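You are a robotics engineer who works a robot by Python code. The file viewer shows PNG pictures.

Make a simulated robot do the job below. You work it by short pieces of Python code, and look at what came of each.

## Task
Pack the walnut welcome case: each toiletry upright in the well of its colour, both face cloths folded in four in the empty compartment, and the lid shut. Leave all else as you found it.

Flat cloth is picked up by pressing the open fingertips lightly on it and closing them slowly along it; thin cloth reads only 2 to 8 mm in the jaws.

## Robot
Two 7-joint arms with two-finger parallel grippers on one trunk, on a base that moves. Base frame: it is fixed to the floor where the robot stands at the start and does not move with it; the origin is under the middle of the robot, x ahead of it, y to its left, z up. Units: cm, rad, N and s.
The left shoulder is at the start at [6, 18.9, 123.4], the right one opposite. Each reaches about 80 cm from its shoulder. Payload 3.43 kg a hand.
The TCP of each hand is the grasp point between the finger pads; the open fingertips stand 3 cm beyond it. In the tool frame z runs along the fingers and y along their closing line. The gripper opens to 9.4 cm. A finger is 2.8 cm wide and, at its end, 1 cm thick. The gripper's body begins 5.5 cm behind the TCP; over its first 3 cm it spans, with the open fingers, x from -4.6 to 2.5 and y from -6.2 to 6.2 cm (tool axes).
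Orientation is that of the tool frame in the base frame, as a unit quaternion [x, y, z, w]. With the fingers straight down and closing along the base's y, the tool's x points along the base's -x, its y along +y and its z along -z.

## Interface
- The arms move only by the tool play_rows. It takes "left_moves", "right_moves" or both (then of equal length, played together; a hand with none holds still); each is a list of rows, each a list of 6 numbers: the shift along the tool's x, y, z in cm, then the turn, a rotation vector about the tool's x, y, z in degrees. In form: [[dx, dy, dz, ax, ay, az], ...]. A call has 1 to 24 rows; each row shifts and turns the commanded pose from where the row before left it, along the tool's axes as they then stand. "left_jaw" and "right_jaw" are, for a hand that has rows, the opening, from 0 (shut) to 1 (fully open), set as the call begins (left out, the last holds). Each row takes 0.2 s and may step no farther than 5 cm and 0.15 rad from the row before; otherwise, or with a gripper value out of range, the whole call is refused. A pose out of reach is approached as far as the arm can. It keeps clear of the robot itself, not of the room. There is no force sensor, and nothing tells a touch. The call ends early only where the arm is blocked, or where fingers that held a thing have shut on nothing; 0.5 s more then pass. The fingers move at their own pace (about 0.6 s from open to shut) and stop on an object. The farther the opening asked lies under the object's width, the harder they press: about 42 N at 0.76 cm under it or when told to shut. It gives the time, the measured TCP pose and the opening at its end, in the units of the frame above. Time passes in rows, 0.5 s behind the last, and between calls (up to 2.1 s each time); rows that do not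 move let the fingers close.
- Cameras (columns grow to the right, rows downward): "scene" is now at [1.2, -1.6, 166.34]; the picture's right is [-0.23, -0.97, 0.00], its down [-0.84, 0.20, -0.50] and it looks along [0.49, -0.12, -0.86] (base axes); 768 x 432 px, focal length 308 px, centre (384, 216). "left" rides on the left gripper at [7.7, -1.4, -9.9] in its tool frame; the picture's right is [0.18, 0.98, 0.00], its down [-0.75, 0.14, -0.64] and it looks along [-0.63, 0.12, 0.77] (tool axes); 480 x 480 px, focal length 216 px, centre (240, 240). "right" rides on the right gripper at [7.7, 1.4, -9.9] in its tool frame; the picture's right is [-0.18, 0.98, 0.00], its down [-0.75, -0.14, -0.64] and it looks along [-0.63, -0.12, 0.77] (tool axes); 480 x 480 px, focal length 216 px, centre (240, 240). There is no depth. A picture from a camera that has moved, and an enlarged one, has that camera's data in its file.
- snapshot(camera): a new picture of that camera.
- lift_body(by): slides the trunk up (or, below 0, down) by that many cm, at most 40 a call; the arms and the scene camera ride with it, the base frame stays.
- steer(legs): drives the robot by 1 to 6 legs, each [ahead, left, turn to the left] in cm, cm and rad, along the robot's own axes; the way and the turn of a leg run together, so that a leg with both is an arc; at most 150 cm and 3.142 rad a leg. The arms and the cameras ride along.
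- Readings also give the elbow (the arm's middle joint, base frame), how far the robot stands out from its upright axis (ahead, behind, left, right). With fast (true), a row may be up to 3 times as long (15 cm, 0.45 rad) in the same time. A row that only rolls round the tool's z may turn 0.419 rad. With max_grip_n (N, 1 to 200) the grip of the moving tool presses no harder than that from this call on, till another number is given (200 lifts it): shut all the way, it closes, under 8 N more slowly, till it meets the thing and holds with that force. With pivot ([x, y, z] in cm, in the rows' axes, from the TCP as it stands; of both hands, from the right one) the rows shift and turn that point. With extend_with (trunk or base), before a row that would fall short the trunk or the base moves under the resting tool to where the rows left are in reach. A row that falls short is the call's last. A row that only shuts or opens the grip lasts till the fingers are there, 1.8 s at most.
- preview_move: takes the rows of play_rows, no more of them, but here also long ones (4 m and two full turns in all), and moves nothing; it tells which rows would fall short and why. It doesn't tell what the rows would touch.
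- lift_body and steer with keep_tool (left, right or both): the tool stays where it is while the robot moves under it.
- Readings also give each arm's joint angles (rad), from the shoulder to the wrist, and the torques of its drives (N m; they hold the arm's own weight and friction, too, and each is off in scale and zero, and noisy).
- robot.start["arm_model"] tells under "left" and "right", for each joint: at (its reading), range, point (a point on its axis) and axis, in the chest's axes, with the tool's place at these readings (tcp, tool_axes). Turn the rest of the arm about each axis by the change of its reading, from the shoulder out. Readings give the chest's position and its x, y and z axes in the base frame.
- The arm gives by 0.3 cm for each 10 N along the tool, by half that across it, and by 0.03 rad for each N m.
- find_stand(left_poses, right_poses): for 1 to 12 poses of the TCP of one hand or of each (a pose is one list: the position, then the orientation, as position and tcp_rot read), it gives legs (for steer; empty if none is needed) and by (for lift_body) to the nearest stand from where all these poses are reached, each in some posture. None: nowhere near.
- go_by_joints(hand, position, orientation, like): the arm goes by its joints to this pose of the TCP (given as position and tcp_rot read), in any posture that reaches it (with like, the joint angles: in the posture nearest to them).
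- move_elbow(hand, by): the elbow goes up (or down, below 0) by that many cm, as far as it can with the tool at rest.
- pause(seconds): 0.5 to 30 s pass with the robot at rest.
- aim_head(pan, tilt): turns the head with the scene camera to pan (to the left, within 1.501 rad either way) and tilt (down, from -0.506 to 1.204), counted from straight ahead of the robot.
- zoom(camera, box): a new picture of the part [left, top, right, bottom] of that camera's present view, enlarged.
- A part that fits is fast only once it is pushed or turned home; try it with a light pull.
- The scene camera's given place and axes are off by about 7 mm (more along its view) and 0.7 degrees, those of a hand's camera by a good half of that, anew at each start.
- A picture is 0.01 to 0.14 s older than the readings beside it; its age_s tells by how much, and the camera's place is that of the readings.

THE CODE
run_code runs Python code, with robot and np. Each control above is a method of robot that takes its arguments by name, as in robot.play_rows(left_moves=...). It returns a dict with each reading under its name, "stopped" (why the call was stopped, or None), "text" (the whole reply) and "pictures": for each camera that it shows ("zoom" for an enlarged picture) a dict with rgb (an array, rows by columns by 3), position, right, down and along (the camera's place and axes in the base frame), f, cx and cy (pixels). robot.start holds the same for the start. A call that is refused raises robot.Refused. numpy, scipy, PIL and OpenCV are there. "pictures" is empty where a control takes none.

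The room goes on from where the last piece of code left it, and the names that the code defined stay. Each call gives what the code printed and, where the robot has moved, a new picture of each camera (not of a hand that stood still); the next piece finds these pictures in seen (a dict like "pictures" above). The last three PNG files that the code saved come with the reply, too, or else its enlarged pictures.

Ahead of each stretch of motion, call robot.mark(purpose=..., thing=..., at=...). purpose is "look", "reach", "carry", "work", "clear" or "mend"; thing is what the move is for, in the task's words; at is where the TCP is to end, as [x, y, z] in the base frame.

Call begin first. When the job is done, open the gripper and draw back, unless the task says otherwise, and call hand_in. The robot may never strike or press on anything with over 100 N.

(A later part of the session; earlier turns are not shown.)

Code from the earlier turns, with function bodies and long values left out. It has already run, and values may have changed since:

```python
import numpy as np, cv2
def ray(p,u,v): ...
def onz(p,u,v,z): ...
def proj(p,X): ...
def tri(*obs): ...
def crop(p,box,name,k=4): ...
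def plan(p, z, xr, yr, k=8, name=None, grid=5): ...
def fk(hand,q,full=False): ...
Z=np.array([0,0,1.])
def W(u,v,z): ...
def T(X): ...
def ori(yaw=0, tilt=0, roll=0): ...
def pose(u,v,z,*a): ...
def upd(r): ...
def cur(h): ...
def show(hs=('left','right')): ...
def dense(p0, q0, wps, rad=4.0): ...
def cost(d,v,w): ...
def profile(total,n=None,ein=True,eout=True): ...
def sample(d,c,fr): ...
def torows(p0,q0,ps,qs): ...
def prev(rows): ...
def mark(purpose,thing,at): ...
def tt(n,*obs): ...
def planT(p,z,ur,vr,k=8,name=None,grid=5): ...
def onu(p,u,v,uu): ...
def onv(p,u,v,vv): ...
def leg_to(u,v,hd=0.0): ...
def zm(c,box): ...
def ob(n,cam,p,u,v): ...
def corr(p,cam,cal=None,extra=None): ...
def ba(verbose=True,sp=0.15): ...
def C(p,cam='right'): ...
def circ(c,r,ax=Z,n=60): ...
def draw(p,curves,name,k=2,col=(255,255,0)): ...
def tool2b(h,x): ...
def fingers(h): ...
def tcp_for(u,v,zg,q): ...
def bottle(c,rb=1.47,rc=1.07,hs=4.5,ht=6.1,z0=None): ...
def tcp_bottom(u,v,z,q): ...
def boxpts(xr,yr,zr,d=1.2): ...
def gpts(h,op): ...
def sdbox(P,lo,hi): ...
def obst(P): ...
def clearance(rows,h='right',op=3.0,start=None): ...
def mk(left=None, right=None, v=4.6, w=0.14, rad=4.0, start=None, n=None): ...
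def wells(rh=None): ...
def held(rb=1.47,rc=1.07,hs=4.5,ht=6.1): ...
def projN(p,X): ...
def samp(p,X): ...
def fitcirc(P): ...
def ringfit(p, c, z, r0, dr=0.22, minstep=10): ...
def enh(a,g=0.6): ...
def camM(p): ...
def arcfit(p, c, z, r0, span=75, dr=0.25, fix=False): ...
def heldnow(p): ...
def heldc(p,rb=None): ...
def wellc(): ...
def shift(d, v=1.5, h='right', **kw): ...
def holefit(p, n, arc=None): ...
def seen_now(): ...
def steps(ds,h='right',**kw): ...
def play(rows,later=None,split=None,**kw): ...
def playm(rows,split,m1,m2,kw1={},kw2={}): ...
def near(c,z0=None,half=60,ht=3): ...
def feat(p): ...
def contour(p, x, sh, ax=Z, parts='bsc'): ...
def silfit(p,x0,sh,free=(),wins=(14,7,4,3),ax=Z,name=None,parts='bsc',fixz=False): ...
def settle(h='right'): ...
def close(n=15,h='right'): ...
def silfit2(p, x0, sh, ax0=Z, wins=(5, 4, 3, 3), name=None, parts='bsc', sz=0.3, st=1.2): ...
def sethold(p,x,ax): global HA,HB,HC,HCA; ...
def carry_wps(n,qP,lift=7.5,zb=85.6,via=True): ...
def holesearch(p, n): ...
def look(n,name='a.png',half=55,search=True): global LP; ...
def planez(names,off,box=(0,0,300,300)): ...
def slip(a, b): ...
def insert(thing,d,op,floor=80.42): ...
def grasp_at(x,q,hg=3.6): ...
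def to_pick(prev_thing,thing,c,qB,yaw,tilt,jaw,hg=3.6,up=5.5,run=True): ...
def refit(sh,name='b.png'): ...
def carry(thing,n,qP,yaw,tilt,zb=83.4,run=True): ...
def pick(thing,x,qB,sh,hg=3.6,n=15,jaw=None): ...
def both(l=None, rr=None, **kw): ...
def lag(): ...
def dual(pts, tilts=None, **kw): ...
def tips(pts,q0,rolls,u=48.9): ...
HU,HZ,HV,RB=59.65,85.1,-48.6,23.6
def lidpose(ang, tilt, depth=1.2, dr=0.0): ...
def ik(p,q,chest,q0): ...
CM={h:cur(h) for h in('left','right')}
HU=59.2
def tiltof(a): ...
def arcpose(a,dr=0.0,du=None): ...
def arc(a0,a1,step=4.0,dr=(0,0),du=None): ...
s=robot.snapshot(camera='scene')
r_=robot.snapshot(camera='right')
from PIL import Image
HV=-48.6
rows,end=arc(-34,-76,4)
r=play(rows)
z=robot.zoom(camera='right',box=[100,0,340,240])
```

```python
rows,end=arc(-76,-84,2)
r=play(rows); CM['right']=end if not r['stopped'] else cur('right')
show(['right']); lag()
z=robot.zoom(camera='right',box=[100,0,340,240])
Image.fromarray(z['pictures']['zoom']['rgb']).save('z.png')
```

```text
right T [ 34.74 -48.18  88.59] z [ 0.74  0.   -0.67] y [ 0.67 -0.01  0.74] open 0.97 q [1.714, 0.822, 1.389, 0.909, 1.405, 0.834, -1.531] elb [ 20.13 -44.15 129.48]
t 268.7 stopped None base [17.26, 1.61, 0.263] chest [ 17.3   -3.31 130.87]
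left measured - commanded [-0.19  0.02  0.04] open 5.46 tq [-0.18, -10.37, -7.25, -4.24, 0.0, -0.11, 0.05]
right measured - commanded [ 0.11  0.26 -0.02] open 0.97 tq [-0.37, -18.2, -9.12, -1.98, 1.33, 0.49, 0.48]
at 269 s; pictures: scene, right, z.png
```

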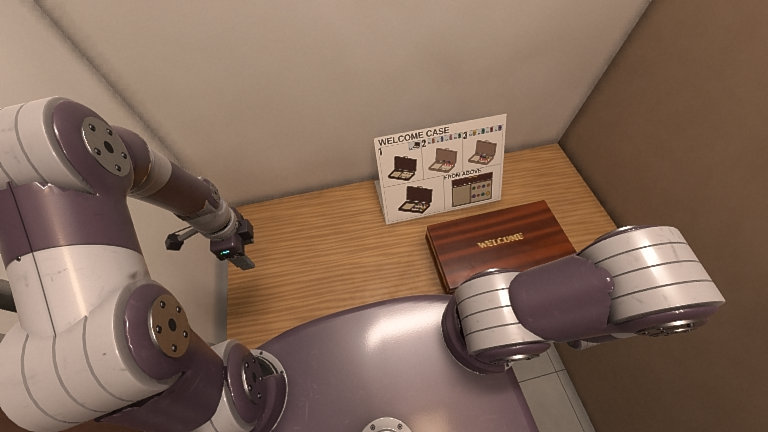

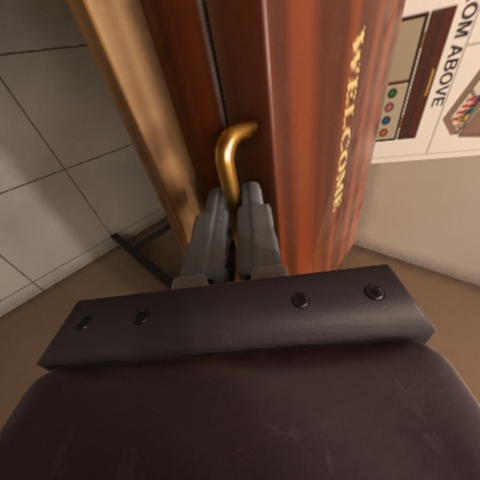

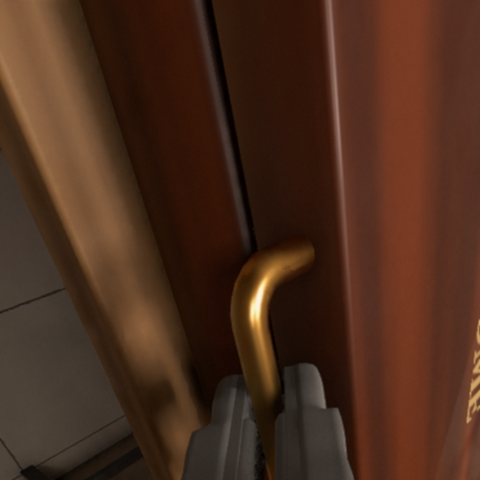

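```python
rows,end=arc(-84,-85.5,1)
r=play(rows); CM['right']=end if not r['stopped'] else cur('right')
show(['right']); lag()
z=robot.zoom(camera='right',box=[100,0,340,240])
Image.fromarray(z['pictures']['zoom']['rgb']).save('z.png')
```

```text
right T [ 34.72 -48.17  88.25] z [ 0.74  0.   -0.67] y [ 0.67 -0.01  0.74] open 0.97 q [1.716, 0.845, 1.382, 0.894, 1.401, 0.836, -1.531] elb [ 20.09 -44.25 129.01]
t 269.4 stopped None base [17.27, 1.61, 0.263] chest [ 17.31  -3.2  130.88]
left measured - commanded [-0.15  0.13  0.  ] open 5.46 tq [-0.31, -9.97, -7.36, -4.29, 0.06, -0.06, 0.04]
right measured - commanded [0.13 0.26 0.26] open 0.97 tq [0.22, -14.85, -7.45, -1.5, 0.85, -0.58, 0.51]
at 269 s; pictures: scene, right, z.png
```

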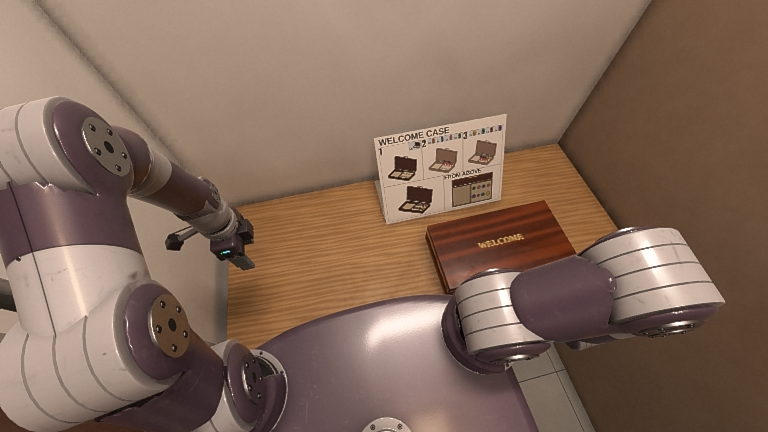

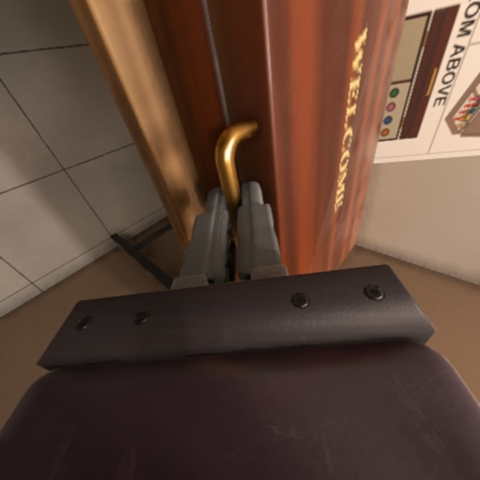

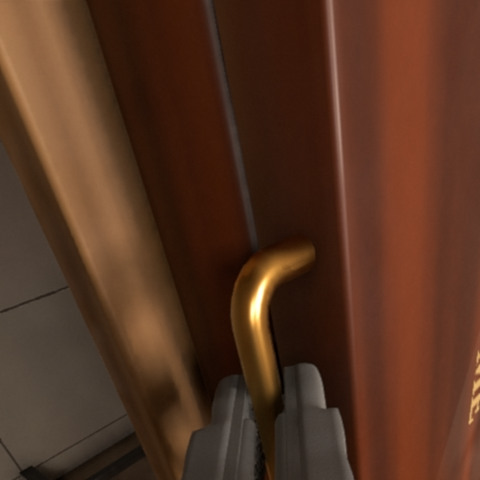

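```python
p0,q0=CM['right']; zt=q0.apply([0,0,1])
p1=p0-zt*4.0+Z*0.3
p2=p0-zt*8.0+Z*7.0
rows=mk(right=[(p1,q0,2.0,2.0),(p2,q0,2.0,3.5)],start=CM)
rows['right_moves']=[[0]*6]+list(rows['right_moves'])
print(np.round(rows['right_moves'],2)); print(T(p2))
pv=prev(rows)
```

```text
[[ 0.    0.    0.    0.    0.    0.  ]
 [ 0.    0.05 -0.95  0.    0.    0.  ]
 [ 0.    0.1  -1.74  0.    0.    0.  ]
 [ 0.    0.36 -1.7   0.    0.    0.  ]
 [ 0.01  1.28 -2.58  0.    0.    0.  ]
 [ 0.01  1.51 -2.64  0.    0.    0.  ]
 [ 0.01  1.21 -2.11  0.    0.    0.  ]
 [ 0.01  0.6  -1.06  0.    0.    0.  ]]
[ 28.79 -48.6  100.6 ]
rows 8
every row is in reach
at 269 s; pictures: scene
```

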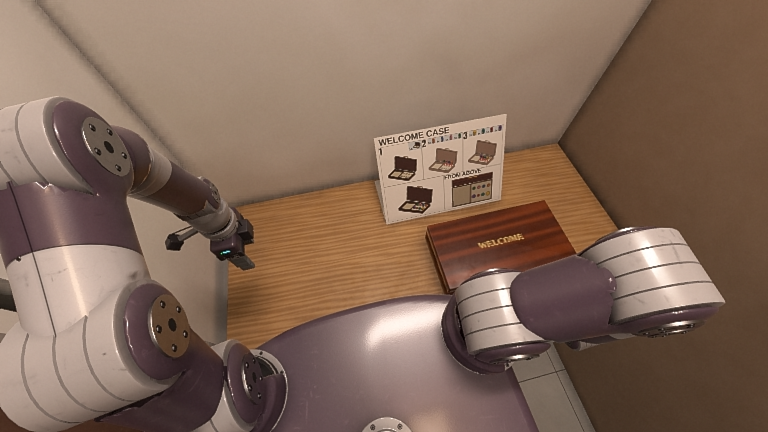

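```python
mark('clear','lid',p2)
r=play(rows,later={'right_jaw':1.0},split=4,right_jaw=0.2); CM['right']=(p2,q0) if not r['stopped'] else cur('right')
show(['right']); lag()
z=robot.zoom(camera='right',box=[120,0,400,280])
Image.fromarray(z['pictures']['zoom']['rgb']).save('z.png')
z=robot.zoom(camera='scene',box=[360,100,640,320])
Image.fromarray(z['pictures']['zoom']['rgb']).save('z2.png')
z=robot.snapshot(camera='left')
Image.fromarray(z['pictures']['left']['rgb']).save('l.png')
```

```text
right T [ 28.77 -48.3  100.36] z [ 0.73  0.   -0.68] y [ 0.68 -0.01  0.73] open 9.4 q [1.922, 0.333, 1.349, 1.319, 1.105, 0.878, -1.388] elb [ 16.29 -41.48 140.72]
t 272.9 stopped None base [17.26, 1.61, 0.263] chest [ 17.25  -3.38 130.89]
left measured - commanded [-0.21  0.    0.05] open 5.46 tq [-0.01, -10.5, -7.35, -4.03, 0.06, -0.08, 0.03]
right measured - commanded [ 0.04  0.11 -0.09] open 9.4 tq [-1.34, -14.33, -9.71, -0.84, 0.1, 0.61, 0.15]
at 273 s; pictures: scene, right, z.png, z2.png, l.png
```

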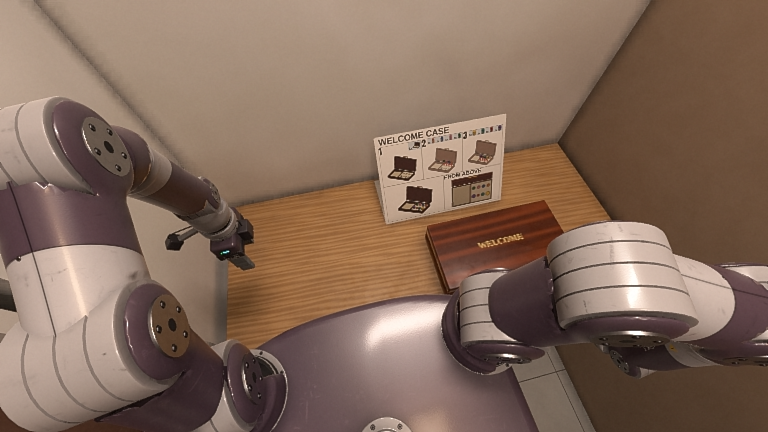

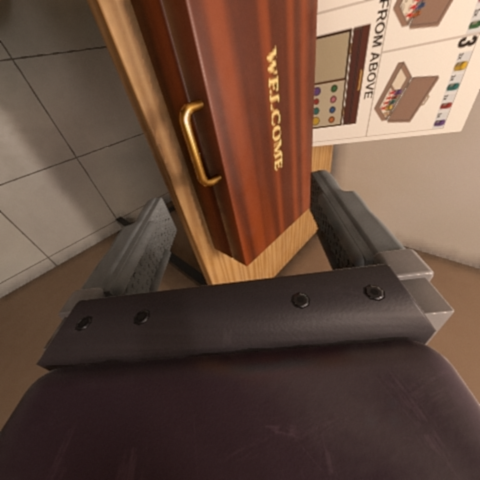

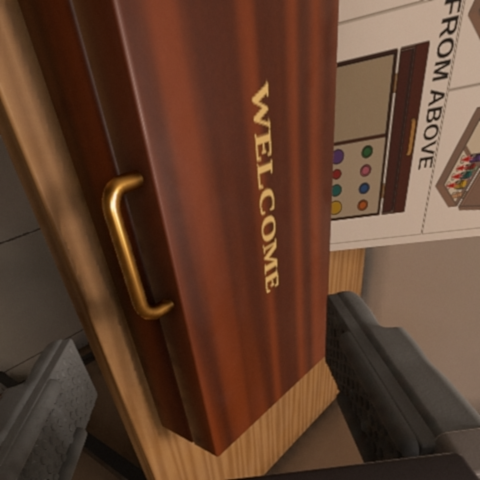

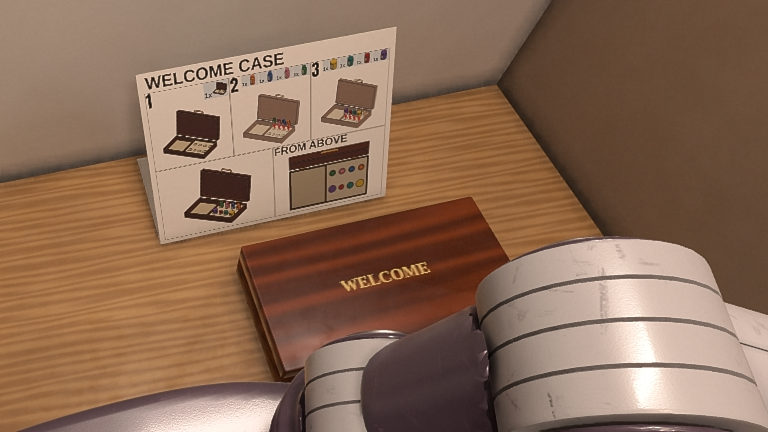

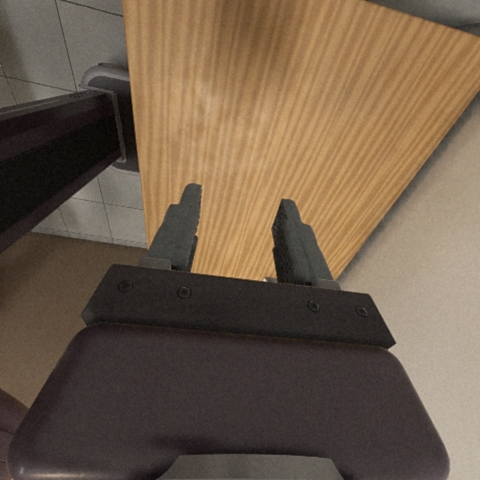

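```python
def gz(cam,box,name,g=0.6):
    z=robot.zoom(camera=cam,box=box); a=z['pictures']['zoom']['rgb'].astype(float)/255
    Image.fromarray((255*a**g).astype(np.uint8)).save(name)
gz('right',[125,0,245,120],'a.png')
gz('right',[180,170,290,280],'b.png')
gz('scene',[400,215,520,305],'c.png')
```

```text
at 273 s; pictures: a.png, b.png, c.png
```

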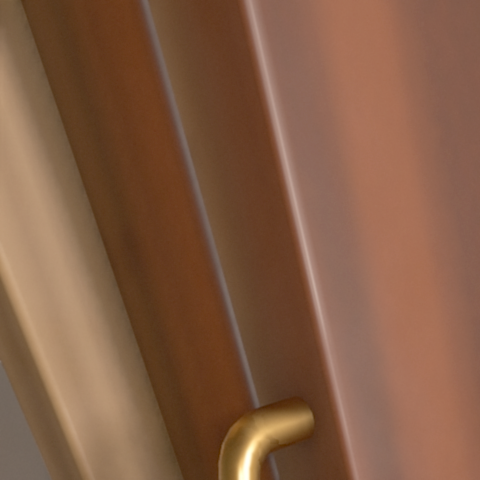

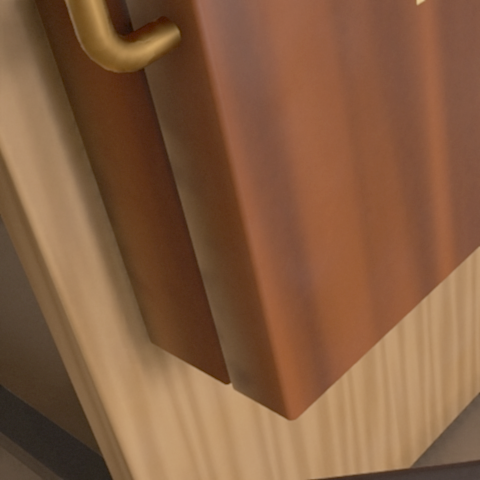

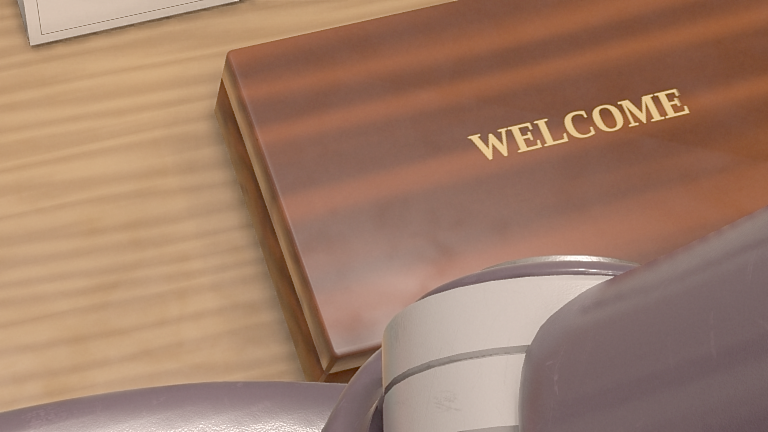

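Request:
hand_in()

```text
Handed in.
```

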